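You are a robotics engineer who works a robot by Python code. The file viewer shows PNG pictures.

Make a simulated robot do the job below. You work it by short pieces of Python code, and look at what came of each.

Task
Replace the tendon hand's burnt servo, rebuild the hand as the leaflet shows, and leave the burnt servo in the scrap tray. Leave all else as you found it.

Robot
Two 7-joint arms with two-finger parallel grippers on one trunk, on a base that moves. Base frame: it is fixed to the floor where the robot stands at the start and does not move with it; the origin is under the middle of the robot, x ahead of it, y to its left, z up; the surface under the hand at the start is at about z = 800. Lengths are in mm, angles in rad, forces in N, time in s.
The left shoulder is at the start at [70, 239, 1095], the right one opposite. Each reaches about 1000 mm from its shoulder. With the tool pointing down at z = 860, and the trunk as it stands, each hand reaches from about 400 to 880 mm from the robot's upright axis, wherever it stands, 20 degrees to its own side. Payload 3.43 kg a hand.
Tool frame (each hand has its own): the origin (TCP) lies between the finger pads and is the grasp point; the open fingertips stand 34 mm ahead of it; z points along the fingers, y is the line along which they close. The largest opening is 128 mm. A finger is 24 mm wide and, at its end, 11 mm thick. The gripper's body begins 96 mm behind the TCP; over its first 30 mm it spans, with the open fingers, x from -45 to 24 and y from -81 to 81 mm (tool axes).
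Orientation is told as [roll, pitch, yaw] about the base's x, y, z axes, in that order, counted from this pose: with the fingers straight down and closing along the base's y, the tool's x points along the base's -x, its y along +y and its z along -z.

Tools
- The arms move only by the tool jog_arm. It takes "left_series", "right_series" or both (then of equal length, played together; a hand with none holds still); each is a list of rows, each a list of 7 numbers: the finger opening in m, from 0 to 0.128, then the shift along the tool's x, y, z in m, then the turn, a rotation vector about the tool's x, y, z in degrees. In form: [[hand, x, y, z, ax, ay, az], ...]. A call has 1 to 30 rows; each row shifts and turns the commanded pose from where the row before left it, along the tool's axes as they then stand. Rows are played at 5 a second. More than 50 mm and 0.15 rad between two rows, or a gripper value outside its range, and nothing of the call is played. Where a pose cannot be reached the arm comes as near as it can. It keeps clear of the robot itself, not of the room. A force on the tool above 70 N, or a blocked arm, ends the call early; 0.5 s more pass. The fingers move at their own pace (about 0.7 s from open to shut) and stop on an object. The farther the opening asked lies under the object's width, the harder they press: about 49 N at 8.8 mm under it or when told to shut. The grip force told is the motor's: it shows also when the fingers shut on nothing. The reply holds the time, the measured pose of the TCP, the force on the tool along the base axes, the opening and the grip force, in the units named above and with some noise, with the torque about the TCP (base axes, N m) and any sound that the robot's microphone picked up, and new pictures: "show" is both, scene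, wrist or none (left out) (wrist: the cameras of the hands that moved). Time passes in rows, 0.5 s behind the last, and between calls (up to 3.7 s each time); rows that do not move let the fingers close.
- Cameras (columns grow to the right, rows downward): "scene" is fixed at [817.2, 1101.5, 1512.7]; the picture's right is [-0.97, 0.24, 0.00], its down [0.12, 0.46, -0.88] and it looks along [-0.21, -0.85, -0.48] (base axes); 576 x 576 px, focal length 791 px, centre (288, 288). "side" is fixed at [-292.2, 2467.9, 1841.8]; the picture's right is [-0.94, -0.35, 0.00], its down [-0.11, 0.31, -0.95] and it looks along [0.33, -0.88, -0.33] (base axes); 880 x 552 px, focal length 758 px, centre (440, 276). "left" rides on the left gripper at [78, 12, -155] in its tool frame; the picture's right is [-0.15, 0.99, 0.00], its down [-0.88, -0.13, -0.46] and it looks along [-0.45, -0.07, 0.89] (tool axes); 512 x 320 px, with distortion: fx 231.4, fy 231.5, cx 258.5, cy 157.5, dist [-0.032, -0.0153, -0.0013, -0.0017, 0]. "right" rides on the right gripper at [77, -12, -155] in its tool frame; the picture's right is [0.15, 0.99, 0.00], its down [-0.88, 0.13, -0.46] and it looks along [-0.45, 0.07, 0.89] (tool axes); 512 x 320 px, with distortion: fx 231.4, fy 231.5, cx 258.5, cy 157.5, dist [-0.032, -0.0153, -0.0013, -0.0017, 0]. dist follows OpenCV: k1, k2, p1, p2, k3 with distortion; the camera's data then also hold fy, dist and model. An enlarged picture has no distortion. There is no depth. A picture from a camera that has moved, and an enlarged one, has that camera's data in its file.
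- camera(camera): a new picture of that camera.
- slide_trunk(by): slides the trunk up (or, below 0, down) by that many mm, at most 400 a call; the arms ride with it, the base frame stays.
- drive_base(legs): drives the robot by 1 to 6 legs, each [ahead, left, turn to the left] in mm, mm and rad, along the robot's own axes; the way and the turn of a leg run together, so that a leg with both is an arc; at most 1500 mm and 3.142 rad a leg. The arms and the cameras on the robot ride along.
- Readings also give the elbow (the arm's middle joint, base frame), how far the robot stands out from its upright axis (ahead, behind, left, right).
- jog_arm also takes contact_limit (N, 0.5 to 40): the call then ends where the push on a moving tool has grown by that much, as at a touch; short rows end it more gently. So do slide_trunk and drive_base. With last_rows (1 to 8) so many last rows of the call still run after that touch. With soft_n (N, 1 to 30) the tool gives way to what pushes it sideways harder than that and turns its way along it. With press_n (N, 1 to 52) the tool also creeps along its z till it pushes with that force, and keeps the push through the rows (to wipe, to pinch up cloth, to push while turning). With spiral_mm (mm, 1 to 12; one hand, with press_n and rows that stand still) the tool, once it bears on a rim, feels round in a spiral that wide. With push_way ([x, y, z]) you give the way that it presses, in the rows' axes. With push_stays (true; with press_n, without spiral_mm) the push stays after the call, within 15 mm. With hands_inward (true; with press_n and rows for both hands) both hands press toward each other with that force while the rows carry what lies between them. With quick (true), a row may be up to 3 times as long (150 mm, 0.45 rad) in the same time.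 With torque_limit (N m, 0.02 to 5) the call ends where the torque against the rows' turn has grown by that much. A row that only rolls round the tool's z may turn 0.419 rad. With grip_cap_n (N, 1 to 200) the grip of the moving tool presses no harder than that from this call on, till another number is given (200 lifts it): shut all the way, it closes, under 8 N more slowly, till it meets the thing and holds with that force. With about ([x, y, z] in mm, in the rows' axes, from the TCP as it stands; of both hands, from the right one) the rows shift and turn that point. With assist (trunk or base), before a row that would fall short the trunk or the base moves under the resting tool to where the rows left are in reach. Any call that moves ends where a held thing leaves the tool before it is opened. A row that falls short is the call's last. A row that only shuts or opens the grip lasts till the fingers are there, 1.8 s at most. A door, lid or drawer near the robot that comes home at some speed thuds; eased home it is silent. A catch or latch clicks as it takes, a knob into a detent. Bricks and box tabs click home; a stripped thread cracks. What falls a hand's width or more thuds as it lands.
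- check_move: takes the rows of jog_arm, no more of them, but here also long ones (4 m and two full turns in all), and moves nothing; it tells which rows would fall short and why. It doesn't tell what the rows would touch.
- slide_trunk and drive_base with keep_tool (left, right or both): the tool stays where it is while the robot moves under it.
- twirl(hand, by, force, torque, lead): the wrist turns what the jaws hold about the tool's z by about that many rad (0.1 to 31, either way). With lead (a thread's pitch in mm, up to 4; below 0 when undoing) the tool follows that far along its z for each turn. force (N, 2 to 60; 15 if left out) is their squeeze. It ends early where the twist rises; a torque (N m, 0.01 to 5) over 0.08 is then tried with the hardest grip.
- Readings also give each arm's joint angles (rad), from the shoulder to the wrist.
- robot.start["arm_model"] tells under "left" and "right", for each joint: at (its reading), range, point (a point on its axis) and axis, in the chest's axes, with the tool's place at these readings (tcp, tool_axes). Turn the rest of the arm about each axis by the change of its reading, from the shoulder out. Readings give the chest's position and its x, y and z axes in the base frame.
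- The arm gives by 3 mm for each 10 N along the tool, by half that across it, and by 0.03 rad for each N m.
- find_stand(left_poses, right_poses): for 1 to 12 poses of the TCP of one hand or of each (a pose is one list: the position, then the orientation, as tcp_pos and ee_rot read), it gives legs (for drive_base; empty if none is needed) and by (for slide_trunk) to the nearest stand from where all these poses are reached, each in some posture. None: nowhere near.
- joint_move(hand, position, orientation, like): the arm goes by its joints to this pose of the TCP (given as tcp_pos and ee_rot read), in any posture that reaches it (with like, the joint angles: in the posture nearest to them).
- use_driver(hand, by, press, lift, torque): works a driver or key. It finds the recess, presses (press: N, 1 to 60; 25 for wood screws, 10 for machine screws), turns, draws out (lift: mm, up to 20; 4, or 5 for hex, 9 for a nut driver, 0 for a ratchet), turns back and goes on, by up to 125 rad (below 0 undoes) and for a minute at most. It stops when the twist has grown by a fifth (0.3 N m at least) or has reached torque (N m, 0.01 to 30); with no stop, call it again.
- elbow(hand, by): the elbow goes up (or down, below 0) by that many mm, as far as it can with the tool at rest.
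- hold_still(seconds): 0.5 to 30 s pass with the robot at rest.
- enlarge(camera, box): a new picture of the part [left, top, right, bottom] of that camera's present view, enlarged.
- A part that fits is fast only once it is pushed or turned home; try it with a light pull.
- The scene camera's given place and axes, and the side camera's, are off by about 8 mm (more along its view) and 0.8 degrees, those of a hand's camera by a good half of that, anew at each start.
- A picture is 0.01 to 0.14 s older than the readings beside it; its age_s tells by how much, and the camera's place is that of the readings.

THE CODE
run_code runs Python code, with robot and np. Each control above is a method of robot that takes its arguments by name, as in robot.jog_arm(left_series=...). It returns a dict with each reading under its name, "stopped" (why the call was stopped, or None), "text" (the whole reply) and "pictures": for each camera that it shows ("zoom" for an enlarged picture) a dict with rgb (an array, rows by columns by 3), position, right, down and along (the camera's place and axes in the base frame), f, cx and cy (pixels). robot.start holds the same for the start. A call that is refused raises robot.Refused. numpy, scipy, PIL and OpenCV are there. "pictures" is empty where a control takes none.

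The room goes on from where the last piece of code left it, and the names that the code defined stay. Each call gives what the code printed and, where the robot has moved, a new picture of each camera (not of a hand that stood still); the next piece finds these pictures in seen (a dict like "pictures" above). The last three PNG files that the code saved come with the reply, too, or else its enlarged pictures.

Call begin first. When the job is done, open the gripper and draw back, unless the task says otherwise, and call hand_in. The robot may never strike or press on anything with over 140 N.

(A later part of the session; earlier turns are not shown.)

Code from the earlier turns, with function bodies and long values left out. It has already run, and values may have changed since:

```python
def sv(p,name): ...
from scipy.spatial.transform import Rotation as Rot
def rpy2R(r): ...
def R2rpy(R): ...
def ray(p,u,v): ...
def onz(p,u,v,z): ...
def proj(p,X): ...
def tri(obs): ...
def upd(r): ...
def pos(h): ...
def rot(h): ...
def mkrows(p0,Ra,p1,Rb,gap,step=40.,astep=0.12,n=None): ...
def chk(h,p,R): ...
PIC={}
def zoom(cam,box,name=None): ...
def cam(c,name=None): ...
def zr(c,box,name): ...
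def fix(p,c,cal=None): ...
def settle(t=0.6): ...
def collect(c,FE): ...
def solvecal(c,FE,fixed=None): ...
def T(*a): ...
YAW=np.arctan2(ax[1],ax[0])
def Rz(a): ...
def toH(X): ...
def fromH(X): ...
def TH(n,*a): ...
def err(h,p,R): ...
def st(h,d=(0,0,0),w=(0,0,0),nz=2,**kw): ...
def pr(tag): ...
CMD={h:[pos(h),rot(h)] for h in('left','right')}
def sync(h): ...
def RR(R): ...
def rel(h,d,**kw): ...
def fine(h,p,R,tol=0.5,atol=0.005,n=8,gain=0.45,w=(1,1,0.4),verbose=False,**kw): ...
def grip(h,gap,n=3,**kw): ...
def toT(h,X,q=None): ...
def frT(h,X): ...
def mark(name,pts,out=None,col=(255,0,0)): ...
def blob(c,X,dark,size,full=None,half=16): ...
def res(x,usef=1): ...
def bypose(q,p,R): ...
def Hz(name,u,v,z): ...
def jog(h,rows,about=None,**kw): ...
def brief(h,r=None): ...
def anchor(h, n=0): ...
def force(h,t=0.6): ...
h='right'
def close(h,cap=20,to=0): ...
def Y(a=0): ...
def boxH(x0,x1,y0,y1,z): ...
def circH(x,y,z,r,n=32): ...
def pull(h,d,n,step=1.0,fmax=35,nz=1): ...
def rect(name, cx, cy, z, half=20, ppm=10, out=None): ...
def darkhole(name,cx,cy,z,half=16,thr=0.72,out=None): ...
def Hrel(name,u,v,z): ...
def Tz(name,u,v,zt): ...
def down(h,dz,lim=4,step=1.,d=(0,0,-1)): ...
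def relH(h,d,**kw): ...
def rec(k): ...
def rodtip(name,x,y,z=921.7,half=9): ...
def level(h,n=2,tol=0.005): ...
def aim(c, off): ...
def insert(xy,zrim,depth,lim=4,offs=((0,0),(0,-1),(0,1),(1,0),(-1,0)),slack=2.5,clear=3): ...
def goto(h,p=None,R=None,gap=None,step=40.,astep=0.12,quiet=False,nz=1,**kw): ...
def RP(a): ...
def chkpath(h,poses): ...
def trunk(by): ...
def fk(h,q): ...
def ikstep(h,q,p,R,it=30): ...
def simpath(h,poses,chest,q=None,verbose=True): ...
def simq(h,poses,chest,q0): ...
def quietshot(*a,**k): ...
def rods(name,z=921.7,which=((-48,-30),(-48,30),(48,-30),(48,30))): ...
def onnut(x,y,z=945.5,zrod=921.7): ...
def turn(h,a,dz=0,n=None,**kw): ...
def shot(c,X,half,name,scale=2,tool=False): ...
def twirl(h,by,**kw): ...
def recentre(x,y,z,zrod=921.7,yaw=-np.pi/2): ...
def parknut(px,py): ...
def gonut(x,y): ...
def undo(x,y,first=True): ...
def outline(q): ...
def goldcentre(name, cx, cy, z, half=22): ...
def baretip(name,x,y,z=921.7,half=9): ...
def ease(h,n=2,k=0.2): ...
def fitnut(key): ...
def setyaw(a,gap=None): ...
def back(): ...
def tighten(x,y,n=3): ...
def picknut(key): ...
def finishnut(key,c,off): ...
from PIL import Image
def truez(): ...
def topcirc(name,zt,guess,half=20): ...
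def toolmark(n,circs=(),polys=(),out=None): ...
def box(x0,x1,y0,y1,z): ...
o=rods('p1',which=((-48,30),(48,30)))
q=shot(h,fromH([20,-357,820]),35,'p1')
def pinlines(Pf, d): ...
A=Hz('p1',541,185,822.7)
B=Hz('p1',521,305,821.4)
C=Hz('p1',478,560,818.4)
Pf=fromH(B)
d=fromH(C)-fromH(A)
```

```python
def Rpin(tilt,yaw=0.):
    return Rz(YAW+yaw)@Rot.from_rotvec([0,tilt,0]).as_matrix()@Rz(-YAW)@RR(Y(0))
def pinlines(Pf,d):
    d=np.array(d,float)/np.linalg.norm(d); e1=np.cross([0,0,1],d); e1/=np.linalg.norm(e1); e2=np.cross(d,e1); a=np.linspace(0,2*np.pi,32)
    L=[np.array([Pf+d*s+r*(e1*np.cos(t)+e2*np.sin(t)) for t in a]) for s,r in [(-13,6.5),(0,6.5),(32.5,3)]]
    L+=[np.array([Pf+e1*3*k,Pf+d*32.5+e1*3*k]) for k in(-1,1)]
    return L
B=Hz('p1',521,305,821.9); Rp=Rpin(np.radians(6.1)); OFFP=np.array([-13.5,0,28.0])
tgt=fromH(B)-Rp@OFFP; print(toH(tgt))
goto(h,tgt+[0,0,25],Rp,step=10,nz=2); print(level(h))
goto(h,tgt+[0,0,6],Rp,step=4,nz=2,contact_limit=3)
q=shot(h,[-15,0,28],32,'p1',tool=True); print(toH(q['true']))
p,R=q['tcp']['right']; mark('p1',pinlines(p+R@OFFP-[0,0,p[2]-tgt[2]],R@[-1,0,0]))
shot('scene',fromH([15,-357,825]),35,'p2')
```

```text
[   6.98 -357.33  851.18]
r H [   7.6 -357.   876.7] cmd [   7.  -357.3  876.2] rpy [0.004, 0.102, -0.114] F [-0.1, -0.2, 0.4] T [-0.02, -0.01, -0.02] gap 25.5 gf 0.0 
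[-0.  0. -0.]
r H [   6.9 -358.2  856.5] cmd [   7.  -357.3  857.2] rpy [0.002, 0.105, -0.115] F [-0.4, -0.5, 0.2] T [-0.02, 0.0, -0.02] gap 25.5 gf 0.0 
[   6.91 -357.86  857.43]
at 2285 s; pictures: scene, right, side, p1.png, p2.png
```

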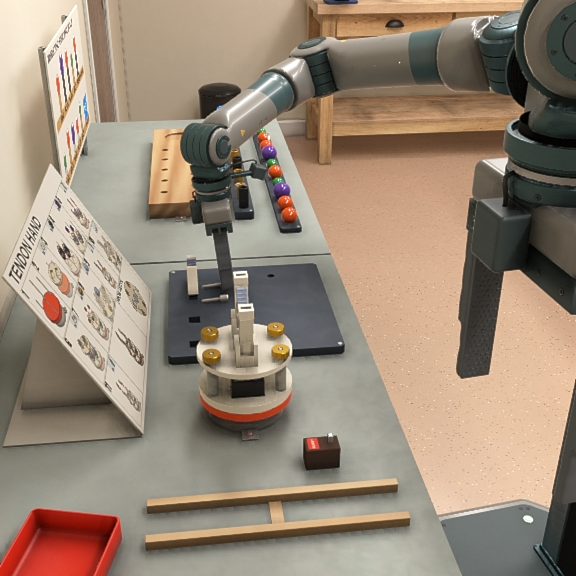

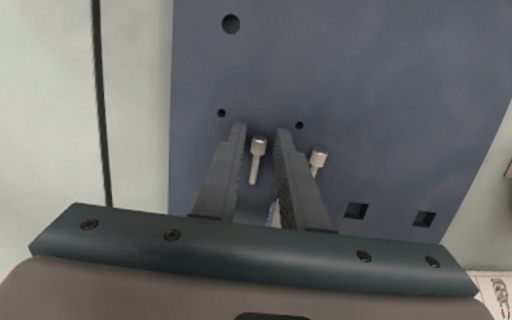

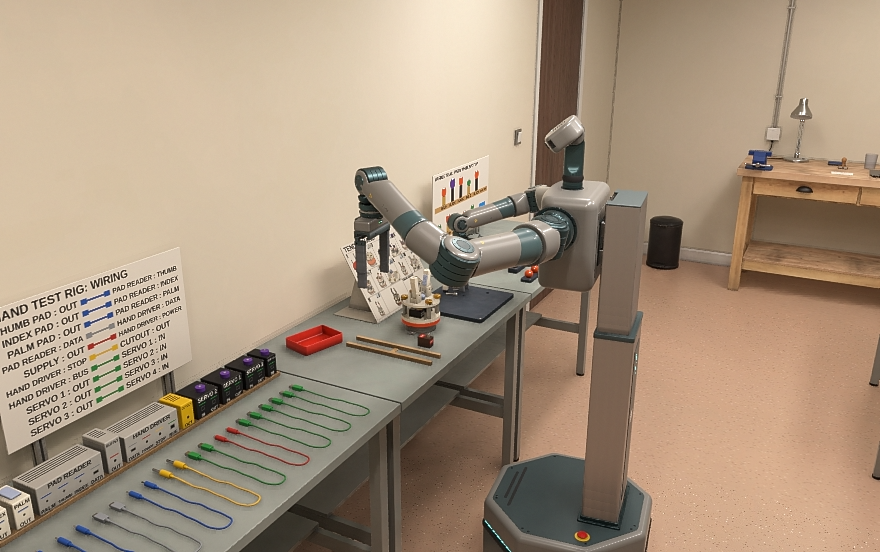

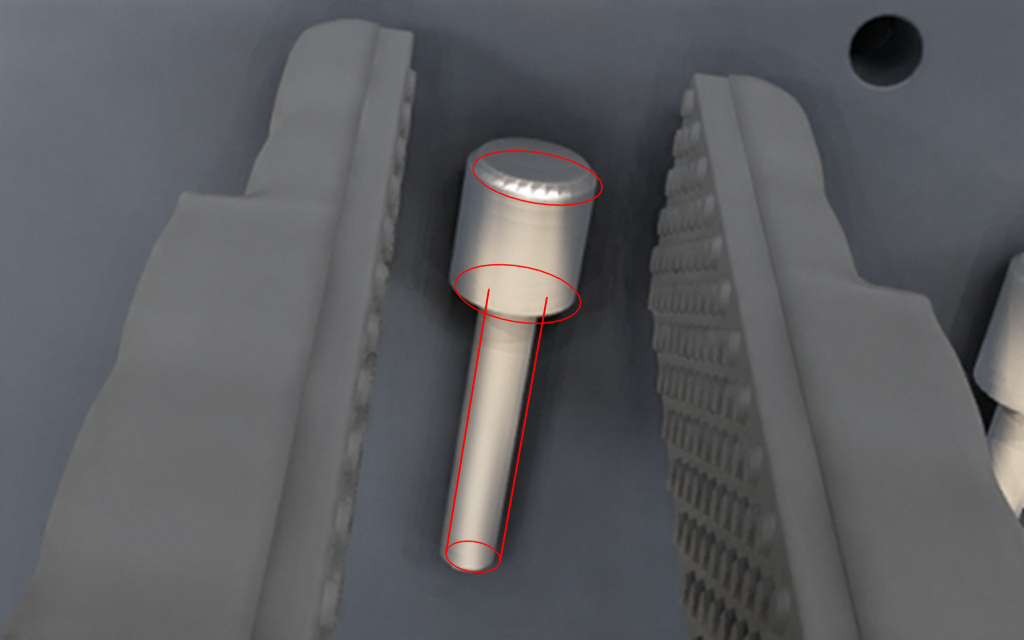

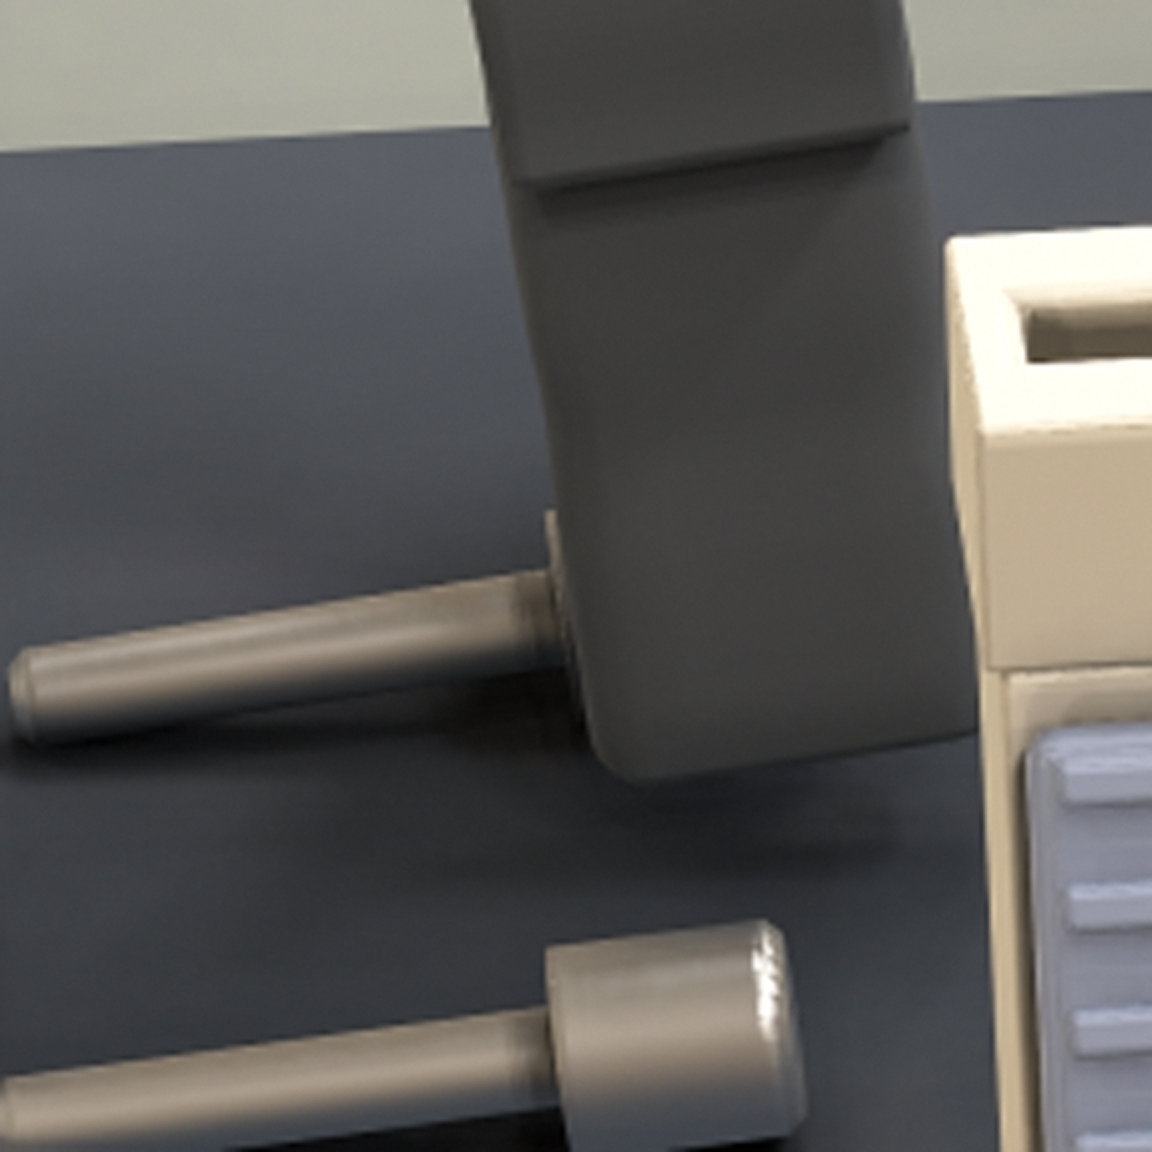

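```python
relH(h,[-1.0,-0.2,0],quiet=True,nz=2)
z=truez()
down(h,z-851.2,lim=2.5,step=1)
print(force(h), truez())
close(h,40); print(force(h))
rel(h,[0,0,25],step=4,nz=2)
goto(h,CMD[h][0]+[0,0,40],Y(0),step=10,nz=2); print(level(h))
q=shot(h,[-20,0,28],32,'p1',tool=True); p,R=q['tcp']['right']; mark('p1',pinlines(p+R@OFFP,R@[-1,0,0]))
shot('scene',frT(h,[-15,0,28]),35,'p2')
```

```text
r H [   6.  -358.2  850.8] cmd [   6.  -357.5  851. ] rpy [0.002, 0.105, -0.115] F [0.6, -0.5, 1.2] T [0.0, 0.01, 0.03] gap 25.5 gf 0.0 
[-0.01  0.61  1.23] 850.3785463669094
r H [   5.5 -358.6  850.6] cmd [   6.  -357.5  851. ] rpy [0.0, 0.105, -0.115] F [1.4, -1.0, 2.5] T [0.0, -0.06, -0.01] gap 11.4 gf 38.3 
[ 0.12 -0.84  2.14]
r H [   6.4 -358.4  876.9] cmd [   6.  -357.5  876. ] rpy [0.0, 0.107, -0.115] F [0.3, 0.8, -0.2] T [-0.04, 0.01, -0.02] gap 11.4 gf 38.1 
r H [   5.1 -357.5  914.8] cmd [   6.  -357.5  916. ] rpy [0.0, 0.0, -0.114] F [-0.2, 0.4, -0.2] T [0.0, 0.02, 0.0] gap 11.4 gf 38.3 
[ 0. -0. -0.]
at 2293 s; pictures: scene, right, side, p1.png, p2.png
```

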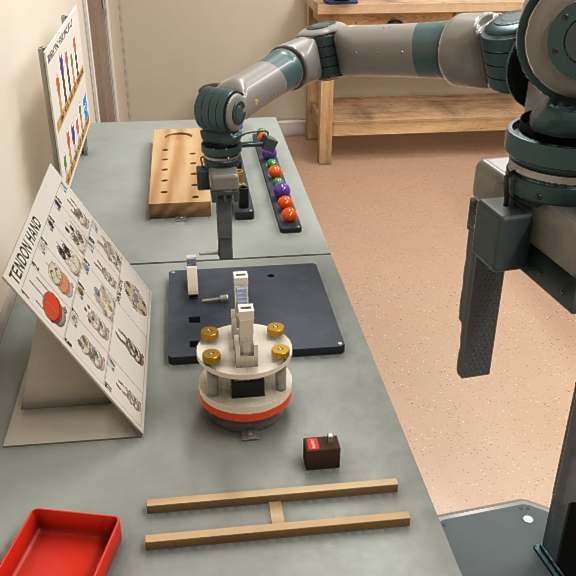

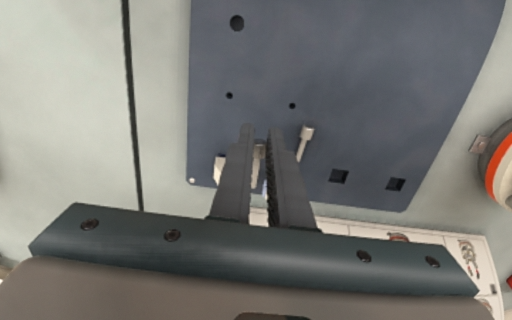

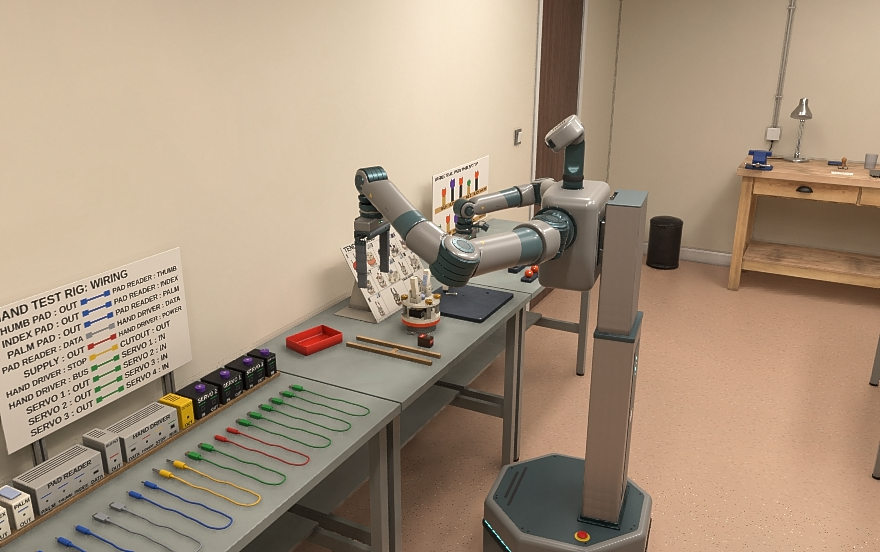

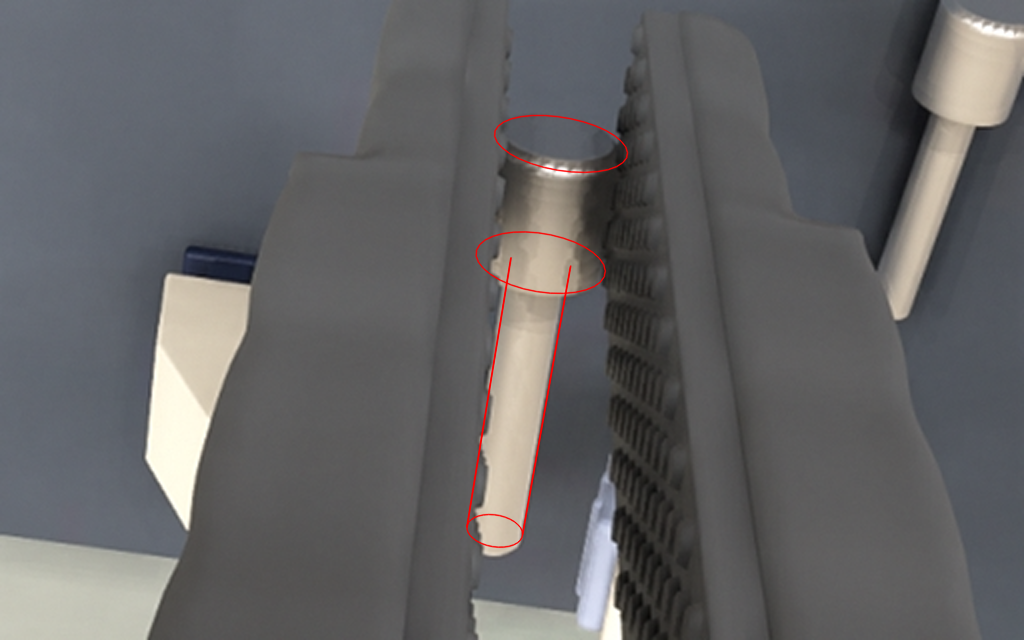

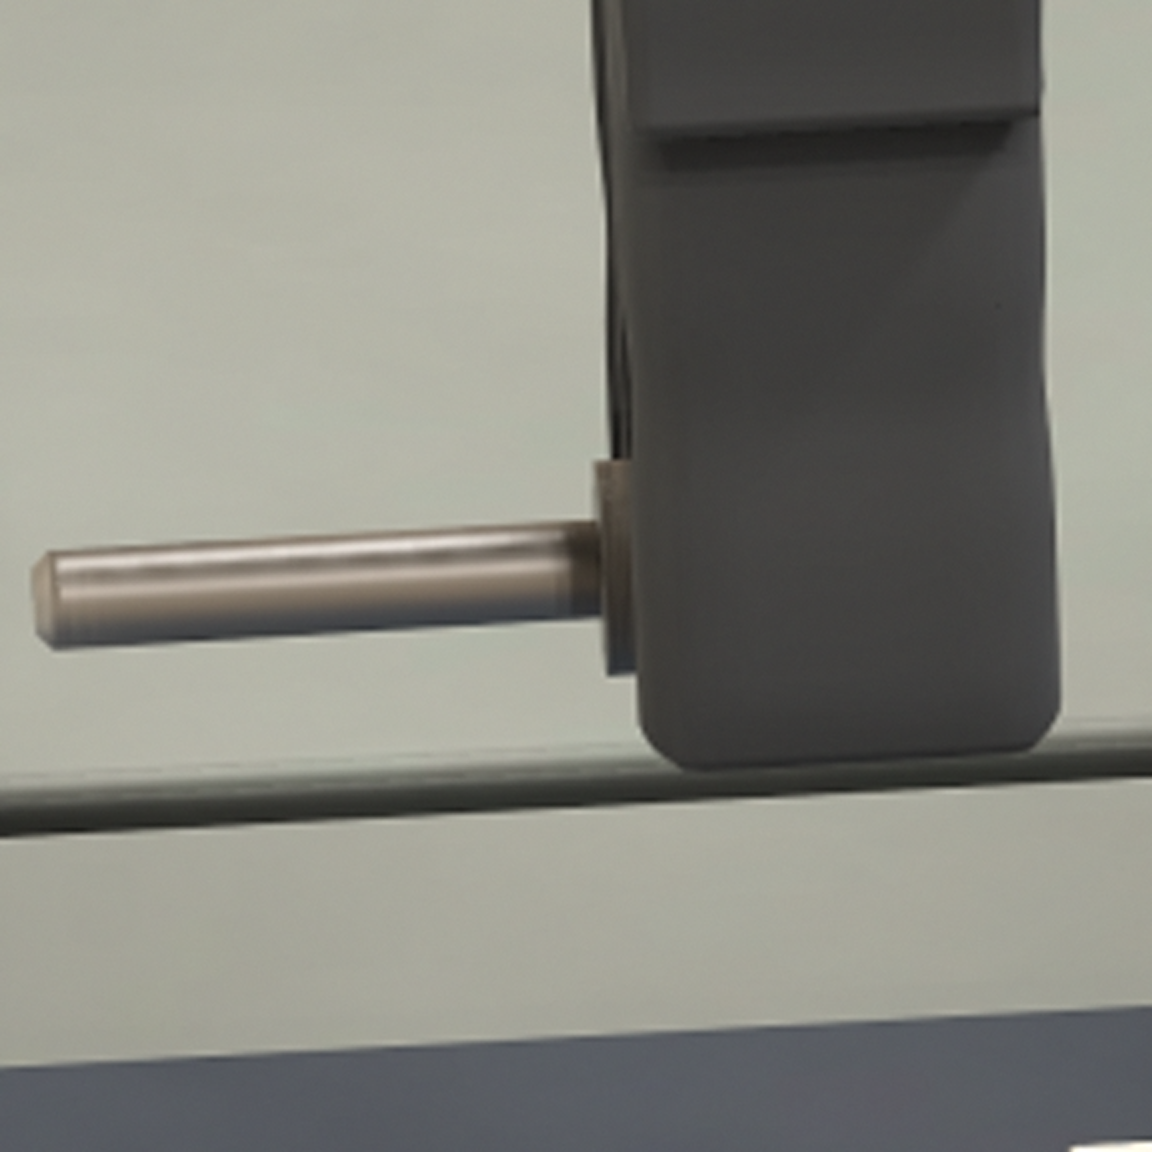

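```python
goto(h,fromH([0,-357,990]),quiet=True)
goto(h,fromH([-80,-200,1000]),quiet=True)
goto(h,fromH([-76,-35,990]),Y(0),quiet=True,nz=2)
goto(h,fromH([-70,-35,961]),step=6,nz=2,contact_limit=3); print(level(h))
q=shot(h,fromH([-25,-36,933]),30,'p1'); print(toH(q['true']))
shot('scene',fromH([-35,-36,935]),30,'p2')
q2=quietshot(h,fromH([-48,0,921.7]),50,'l2'); print(rods('l2'))
```

```text
r H [-70.6 -33.5 960.8] cmd [-70. -35. 961.] rpy [0.0, -0.002, -0.115] F [0.0, 0.5, -0.4] T [0.02, -0.02, -0.01] gap 11.4 gf 38.0 
[ 0.  0. -0.]
[-70.38 -34.12 961.68]
rod -48 30 [1.85 0.45] 105
[1.85 0.45]
at 2300 s; pictures: scene, right, side, p1.png, p2.png
```

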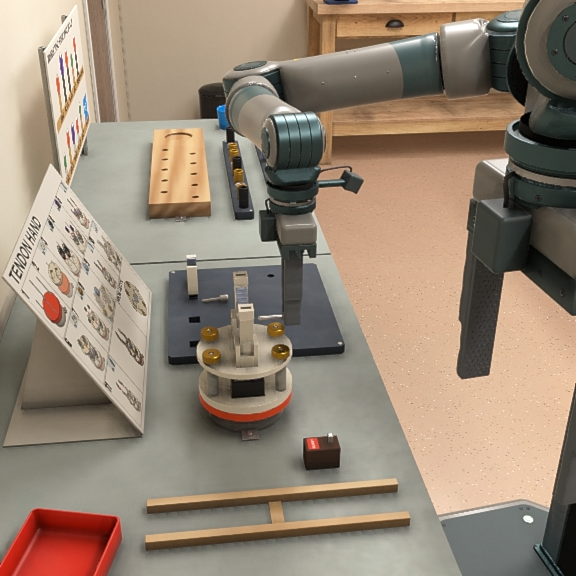

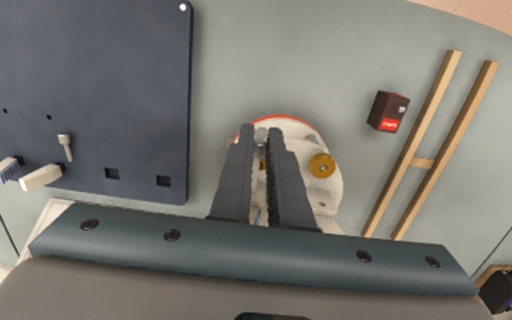

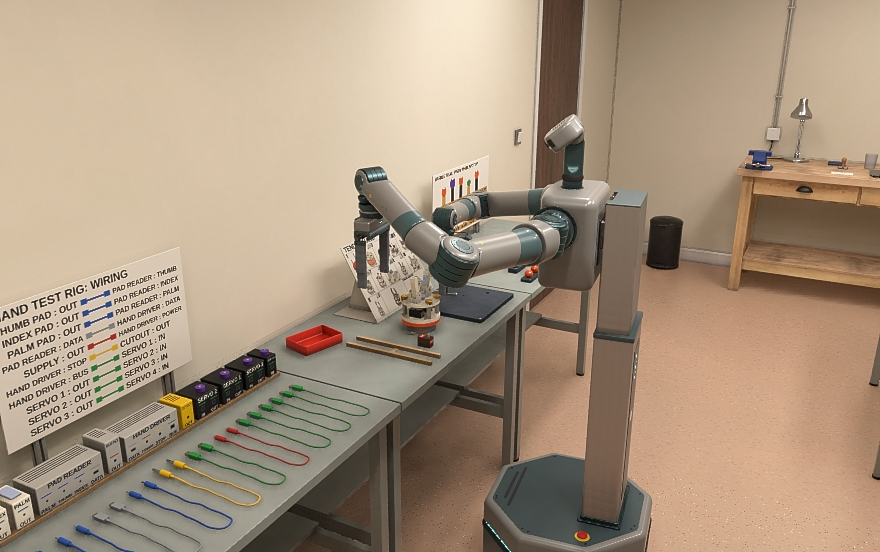

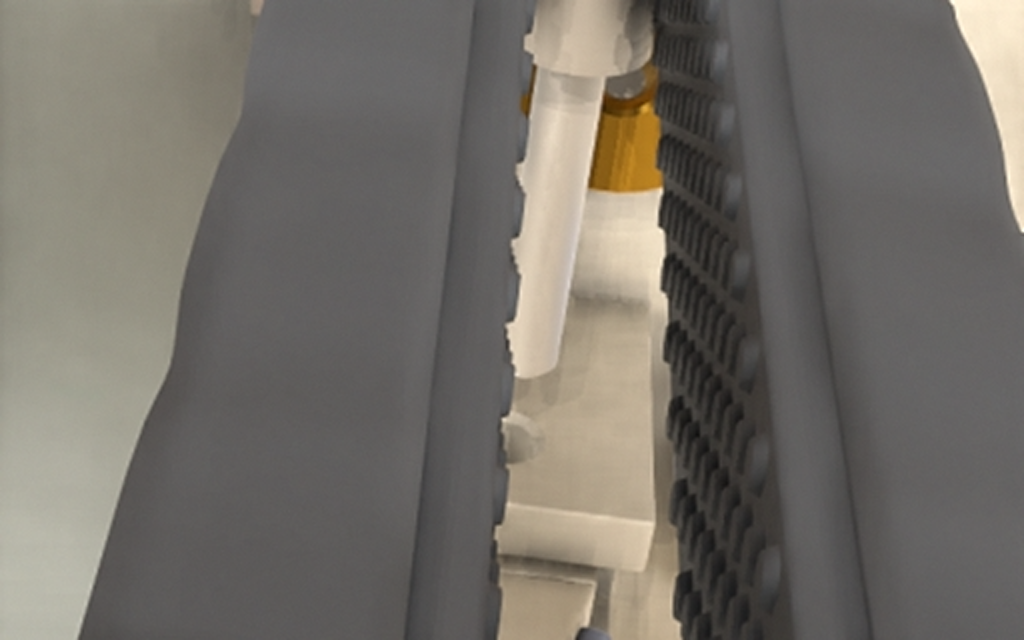

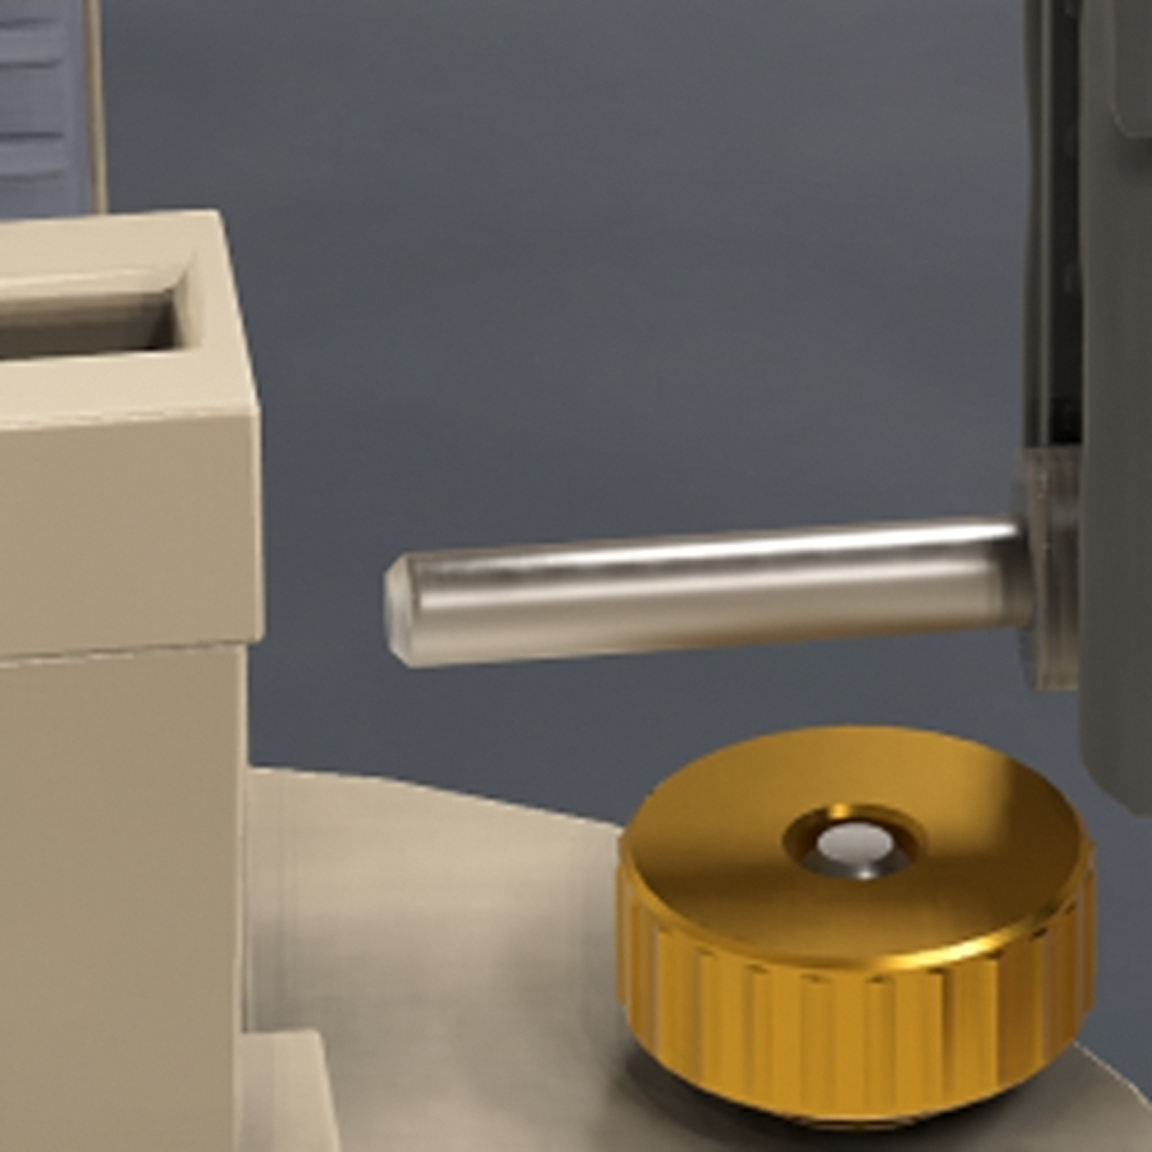

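```python
def Hy(name,u,v,y):
    o,d=ray(PIC[name],u,v); o=toH(o); d=Rz(-YAW)@d; return o+d*(y-o[1])/d[1]
def Hx(name,u,v,x):
    o,d=ray(PIC[name],u,v); o=toH(o); d=Rz(-YAW)@d; return o+d*(x-o[0])/d[0]
print('ref',Hy('sc_pinR36',87,399,-36),Hy('sc_pinR36',285,393,-36), 'rod',Hy('sc_pinR36',275,471,-30))
print('now',Hy('p2',415,610,-36),Hy('p2',1015,571,-36),'rod',Hy('p2',855,843,-30))
print('hole edge',Hz('p1',545,439,933),'pin edge',Hz('p1',558,365,933.5),Hz('p1',605,78,933.5),'knuckle corner',Hz('p1',654,521,943))
Image.fromarray(PIC['sc_pinL36']['rgb']).save('r1.png');Image.fromarray(PIC['ref_pinR']['rgb']).save('r2.png')
```

```text
ref [  2.41 -36.   927.9 ] [-28.67 -36.   926.61] rod [-26.32 -30.   916.14]
now [-25.41 -36.   934.15] [-57.43 -36.   934.35] rod [-48.17 -30.   921.75]
hole edge [-13.44 -31.85 933.  ] pin edge [-22.32 -31.93 933.5 ] [-52.68 -32.34 933.5 ] knuckle corner [-13.28 -21.59 943.  ]
at 2300 s; pictures: r1.png, r2.png
```

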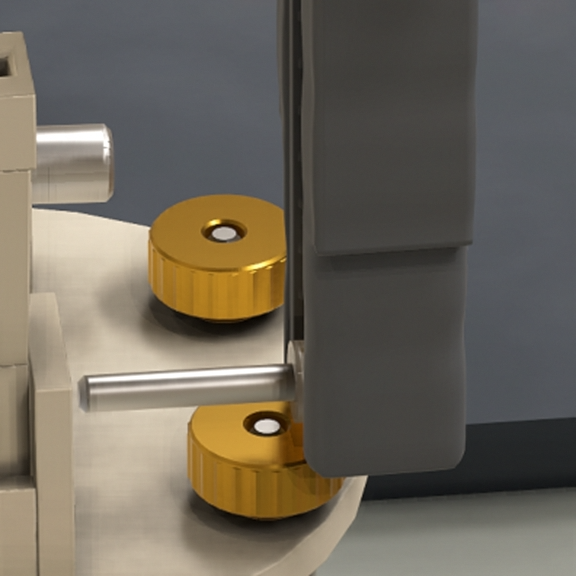

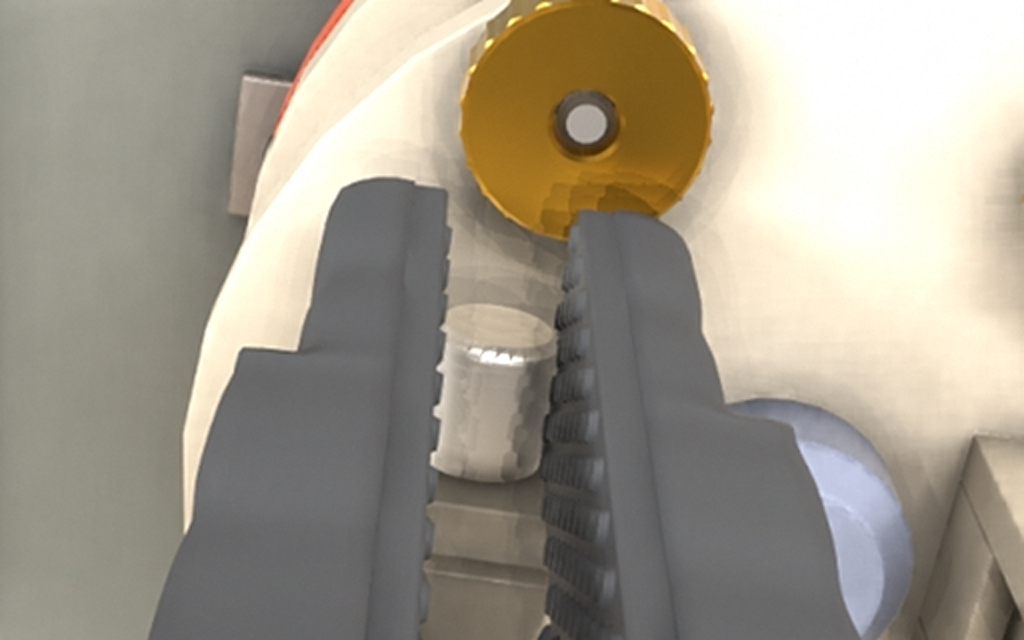

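```python
for n in ['sc_pinR36','sc_pinL36']:
    print({k:np.round(PIC[n][k],3) for k in('position','along','f','cx','cy')})
    PIC[n+'c']=dict(PIC[n]); 
    for k in('position','right','down','along'): PIC[n+'c'][k]=PIC['p2'][k]
print({k:np.round(PIC['p2'][k],3) for k in('position','along','f','cx','cy')})
print('refR',Hy('sc_pinR36c',87,399,-36),Hy('sc_pinR36c',285,393,-36), 'rod',Hy('sc_pinR36c',275,471,-30))
print('refL',Hy('sc_pinL36c',89,393,36),Hy('sc_pinL36c',285,384,36), 'rod',Hy('sc_pinL36c',267,426,30))
print('R pin head in place',Hy('sc_pinL36c',40,165,-36),Hy('sc_pinL36c',103,162,-36),Hy('sc_pinL36c',224,233,-30))
```

```text
{'position': array([ 817.2, 1101.5, 1512.7]), 'along': array([-0.21, -0.85, -0.48]), 'f': np.float64(7351.2), 'cx': np.float64(390.2), 'cy': np.float64(111.5)}
{'position': array([ 817.2, 1101.5, 1512.7]), 'along': array([-0.21, -0.85, -0.48]), 'f': np.float64(6905.7), 'cx': np.float64(331.6), 'cy': np.float64(-104.7)}
{'position': array([ 802.66, 1106.68, 1515.83]), 'along': array([-0.22, -0.85, -0.47]), 'f': np.float64(21703.6), 'cx': np.float64(1193.2), 'cy': np.float64(-219.4)}
refR [-19.19 -36.   933.39] [-50.35 -36.   932.33] rod [-48.07 -30.   921.82]
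refL [-19.01  36.   933.92] [-50.07  36.   933.28] rod [-47.99  30.   921.79]
R pin head in place [-18.06 -36.   933.54] [-28.59 -36.   933.39] [-48.17 -30.   921.81]
at 2300 s; pictures: none, as the robot has not moved
```

```python
relH(h,[5,-0.2,-0.7],step=2,nz=2,contact_limit=3)
shot('scene',fromH([-30,-36,935]),30,'p2')
q=shot(h,fromH([-20,-36,933]),30,'p1'); print(toH(q['true']))
```

```text
r H [-65.1 -35.3 960.9] cmd [-65.  -35.2 960.3] rpy [0.0, -0.002, -0.115] F [0.2, -0.4, -0.1] T [0.01, 0.04, 0.0] gap 11.4 gf 38.1 
[-65.35 -34.94 960.78]
at 2301 s; pictures: scene, right, side, p2.png, p1.png
```

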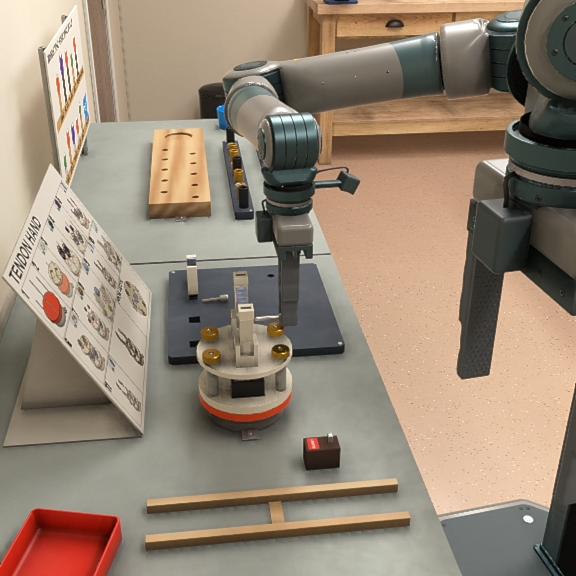

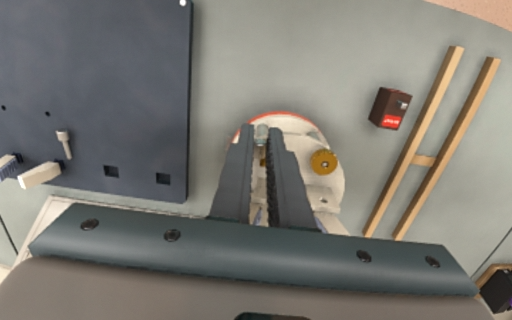

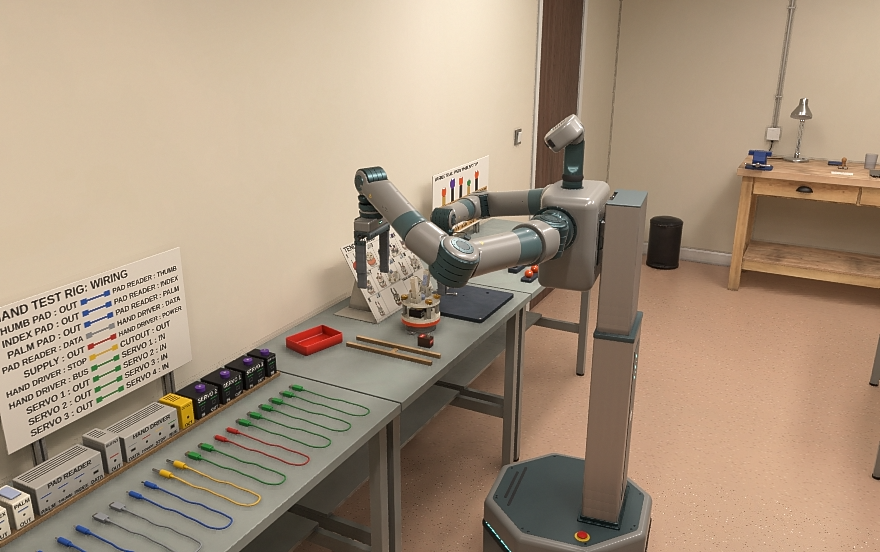

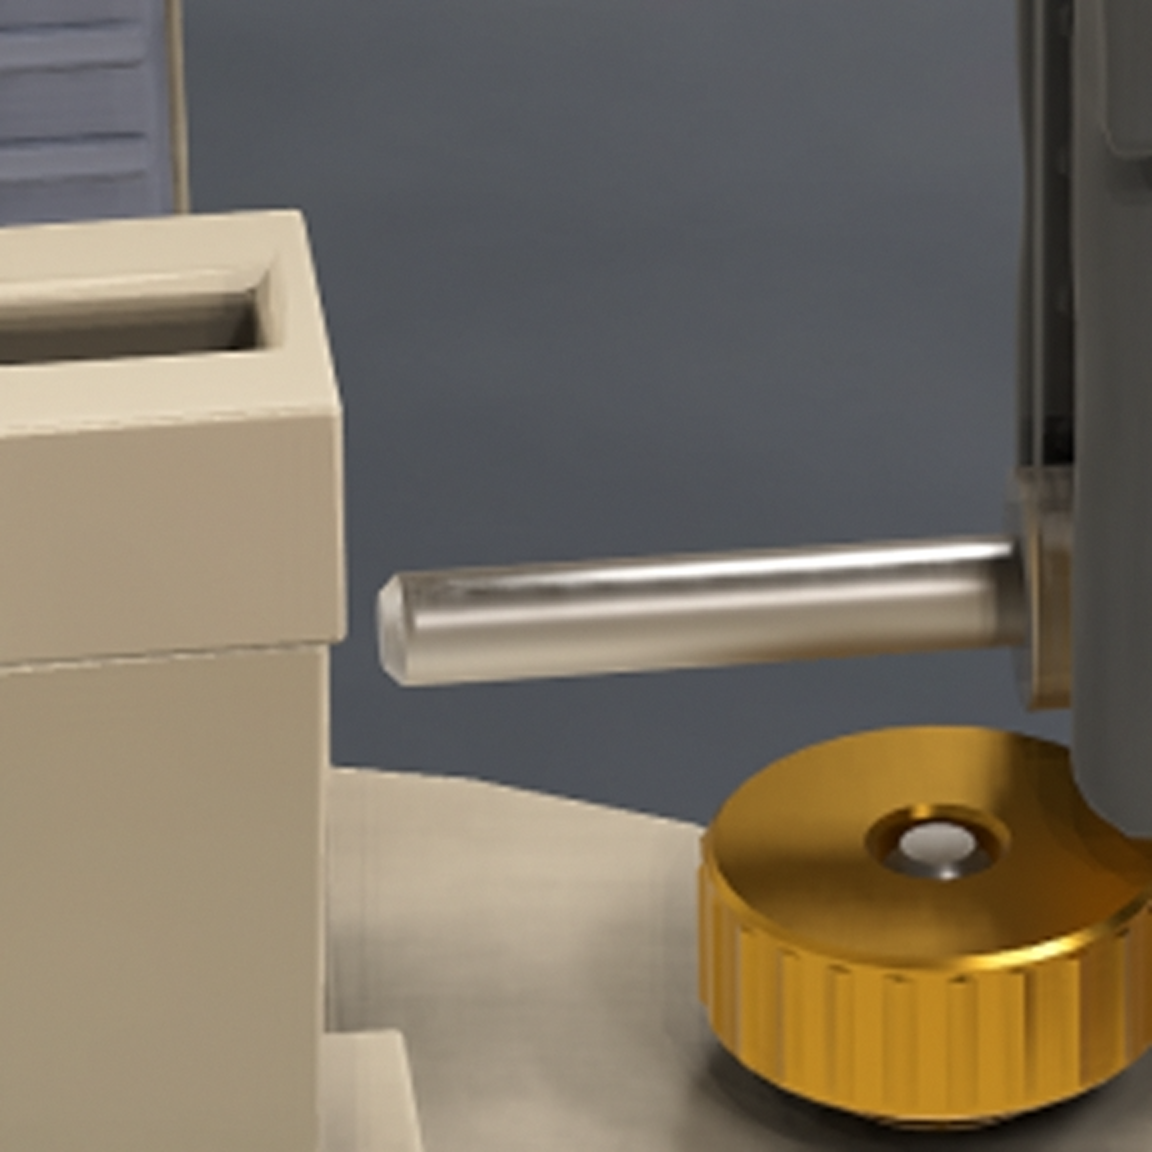

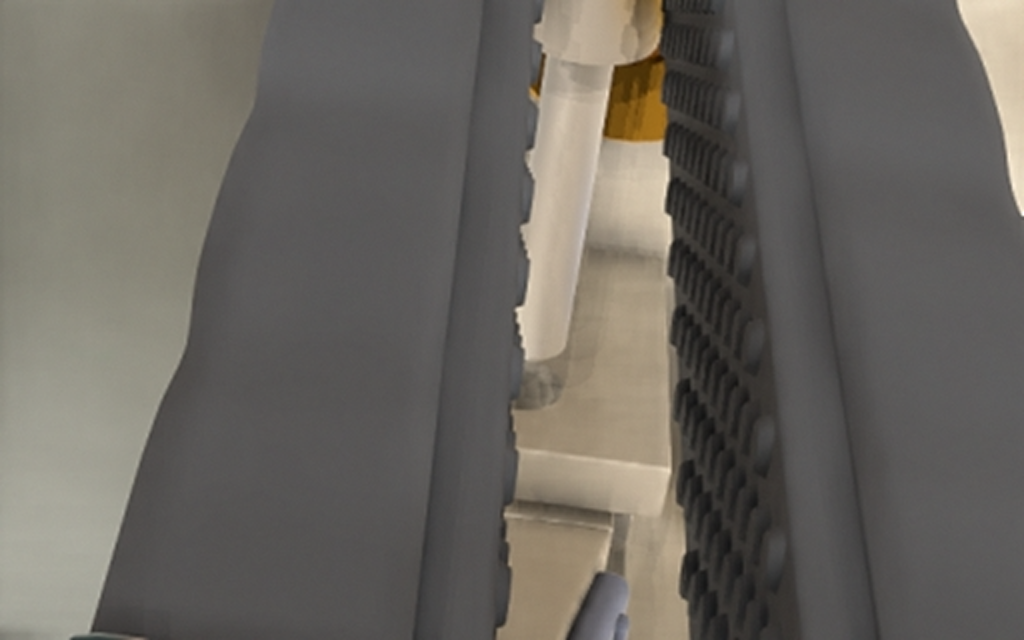

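```python
print('now',Hy('p2',408,628,-36),Hy('p2',1008,591,-36))
ex=Rz(YAW)@np.array([1.,0,0])
pull(h,ex,14,1.0,fmax=5,nz=1)
```

```text
now [-20.67 -36.   933.37] [-52.66 -36.   933.44]
0 H [-63.8 -35.1 961. ] cmd [-64.  -35.2 960.3] F(H) [ 0.  -0.2  0.2] T [-0.01  0.01  0.01] gap 11.4
1 H [-64.1 -35.5 961.9] cmd [-63.  -35.2 960.3] F(H) [-0.4 -0.4  0.1] T [-0.01  0.01  0.  ] gap 11.4
2 H [-64.  -35.5 961.9] cmd [-62.  -35.2 960.3] F(H) [ 0.7 -0.2 -0.2] T [-0.    0.02 -0.01] gap 11.4
3 H [-60.7 -34.4 960.3] cmd [-61.  -35.2 960.3] F(H) [ 0.7 -0.5  0.3] T [ 0.02 -0.01 -0.01] gap 11.4
4 H [-60.1 -36.3 961.2] cmd [-60.  -35.2 960.3] F(H) [-0.5 -0.5  0.1] T [-0.05  0.01 -0.02] gap 11.4
5 H [-59.6 -35.4 960.6] cmd [-59.  -35.2 960.3] F(H) [ 0.7  0.4 -0.4] T [ 0.    0.   -0.03] gap 11.4
6 H [-58.  -35.1 960.7] cmd [-58.  -35.2 960.3] F(H) [0.2 0.6 0.2] T [-0.04  0.05 -0.01] gap 11.4
7 H [-57.4 -36.2 960.3] cmd [-57.  -35.2 960.3] F(H) [ 0.4 -1.1  0.4] T [-0.01 -0.03 -0.01] gap 11.4
8 H [-55.7 -36.3 959.7] cmd [-56.  -35.2 960.3] F(H) [-0.  -0.7  0.6] T [-0.06 -0.03 -0.01] gap 11.4
9 H [-55.4 -34.6 961.4] cmd [-55.  -35.2 960.3] F(H) [-0.3 -0.7  0.3] T [-0.02 -0.01 -0.02] gap 11.4
10 H [-54.  -34.7 959.5] cmd [-54.  -35.2 960.3] F(H) [-1.  -0.   0.3] T [-0.    0.02 -0.02] gap 11.4
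11 H [-51.8 -35.1 960.8] cmd [-53.  -35.2 960.3] F(H) [-0.3  1.1  0.7] T [-0.01 -0.   -0.02] gap 11.4
12 H [-51.3 -35.1 960.9] cmd [-52.  -35.2 960.3] F(H) [-0.1  0.5  0. ] T [-0.02  0.01 -0.01] gap 11.4
13 H [-51.1 -34.5 962.2] cmd [-51.  -35.2 960.3] F(H) [-0.7 -1.   1.8] T [-0.05 -0.08 -0.08] gap 11.4
at 2309 s; pictures: scene, right, side
```

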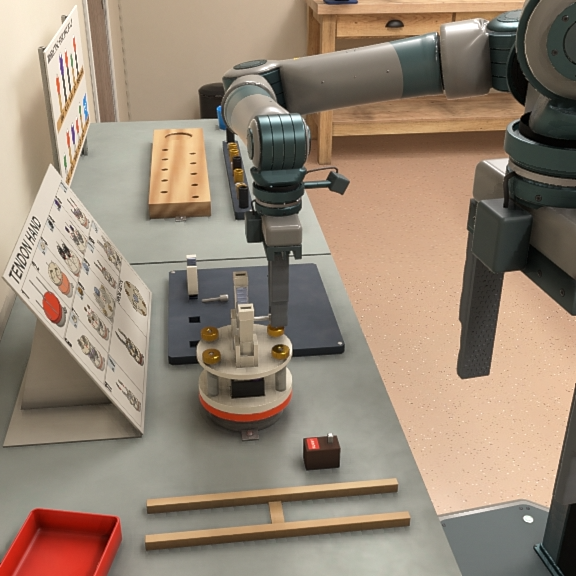

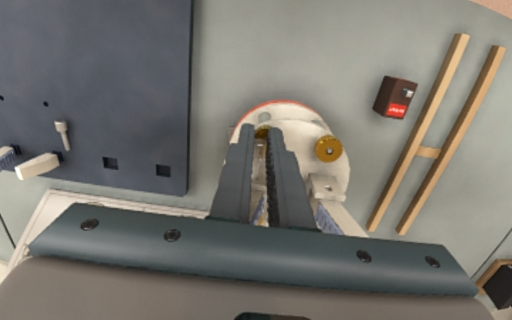

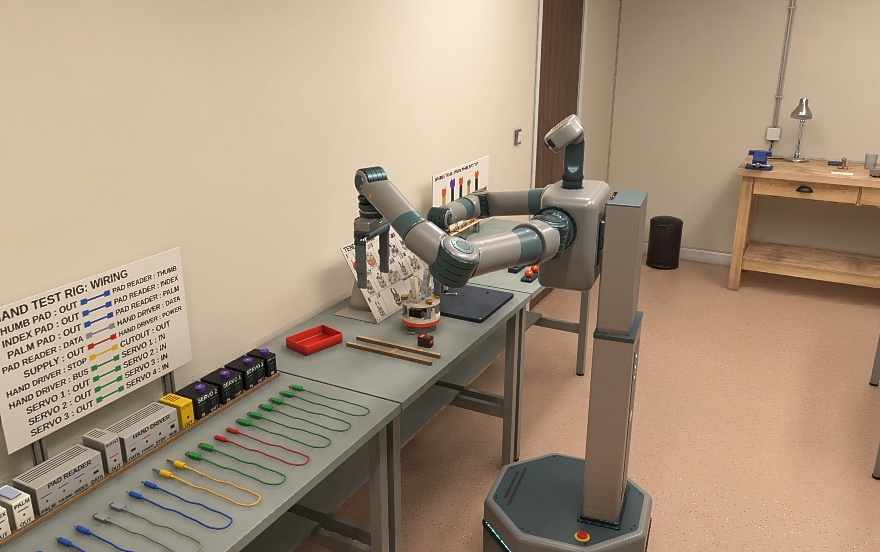

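```python
relH(h,[0,-0.15,0.2],quiet=True)
pull(h,ex,18,1.5,fmax=7,nz=1)
q=shot(h,fromH([-20,-36,933]),30,'p1'); print(toH(q['true']))
shot('scene',fromH([-20,-36,935]),30,'p2')
```

```text
0 H [-49.8 -35.1 960.4] cmd [-49.5 -35.4 960.5] F(H) [-0.8 -0.9  0. ] T [-0.06  0.01 -0.01] gap 11.4
1 H [-48.3 -34.8 961. ] cmd [-48.  -35.4 960.5] F(H) [-0.2 -0.3  2.2] T [-0.07 -0.08 -0.01] gap 11.4
2 H [-46.5 -35.1 960.1] cmd [-46.5 -35.4 960.5] F(H) [-1.  -1.4  2.1] T [-0.03 -0.04 -0.04] gap 11.4
3 H [-45. -35. 961.] cmd [-45.  -35.4 960.5] F(H) [-0.6 -0.8  3.2] T [-0.02 -0.04 -0.01] gap 11.4
4 H [-43.7 -36.1 960.7] cmd [-43.5 -35.4 960.5] F(H) [-1.7 -0.1  2.5] T [-0.   -0.06 -0.01] gap 11.4
5 H [-41.8 -36.6 961. ] cmd [-42.  -35.4 960.5] F(H) [-1.8  0.5  2.6] T [ 0.05 -0.05 -0.01] gap 11.4
6 H [-39.5 -34.9 960.6] cmd [-40.5 -35.4 960.5] F(H) [-1.3  0.2  0.7] T [-0.04 -0.    0.  ] gap 11.4
7 H [-38.7 -34.9 959.6] cmd [-39.  -35.4 960.5] F(H) [1.  1.4 0. ] T [ 0.01 -0.02  0.02] gap 11.4
8 H [-36.3 -34.7 960.3] cmd [-37.5 -35.4 960.5] F(H) [-0.   0.3 -0.1] T [ 0.01  0.03 -0.01] gap 11.4
9 H [-35.8 -35.6 960.6] cmd [-36.  -35.4 960.5] F(H) [ 0.2  0.  -0.9] T [0.04 0.04 0.01] gap 11.4
10 H [-34.7 -34.8 960.8] cmd [-34.5 -35.4 960.5] F(H) [ 0.2 -0.1  0.4] T [ 0.    0.   -0.02] gap 11.4
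11 H [-32.3 -34.9 960.2] cmd [-33.  -35.4 960.5] F(H) [-1.4 -0.1  0. ] T [-0.01  0.03  0.03] gap 11.4
12 H [-31.7 -34.8 961.9] cmd [-31.5 -35.4 960.5] F(H) [0.7 0.4 0. ] T [ 0.   -0.01 -0.02] gap 11.4
13 H [-30.1 -35.2 961.8] cmd [-30.  -35.4 960.5] F(H) [ 0.3  1.1 -0.3] T [-0.02 -0.   -0.02] gap 11.4
14 H [-30.  -35.3 961.3] cmd [-28.5 -35.4 960.5] F(H) [0.3 0.4 0.9] T [0.   0.05 0.  ] gap 11.4
15 H [-28.1 -34.5 961.2] cmd [-27.  -35.4 960.5] F(H) [-3.  -0.2 -1.1] T [-0.01  0.09 -0.02] gap 11.4
16 H [-28.1 -34.5 961.3] cmd [-25.5 -35.4 960.5] F(H) [-3.  -0.3 -0.7] T [ 0.    0.14 -0.05] gap 11.4
17 H [-27.9 -34.3 961.2] cmd [-24.  -35.4 960.5] F(H) [-9.1 -1.3  2. ] T [-0.02  0.2  -0.1 ] gap 11.4
halt
[-27.35 -34.93 962.02]
at 2320 s; pictures: scene, right, side, p1.png, p2.png
```

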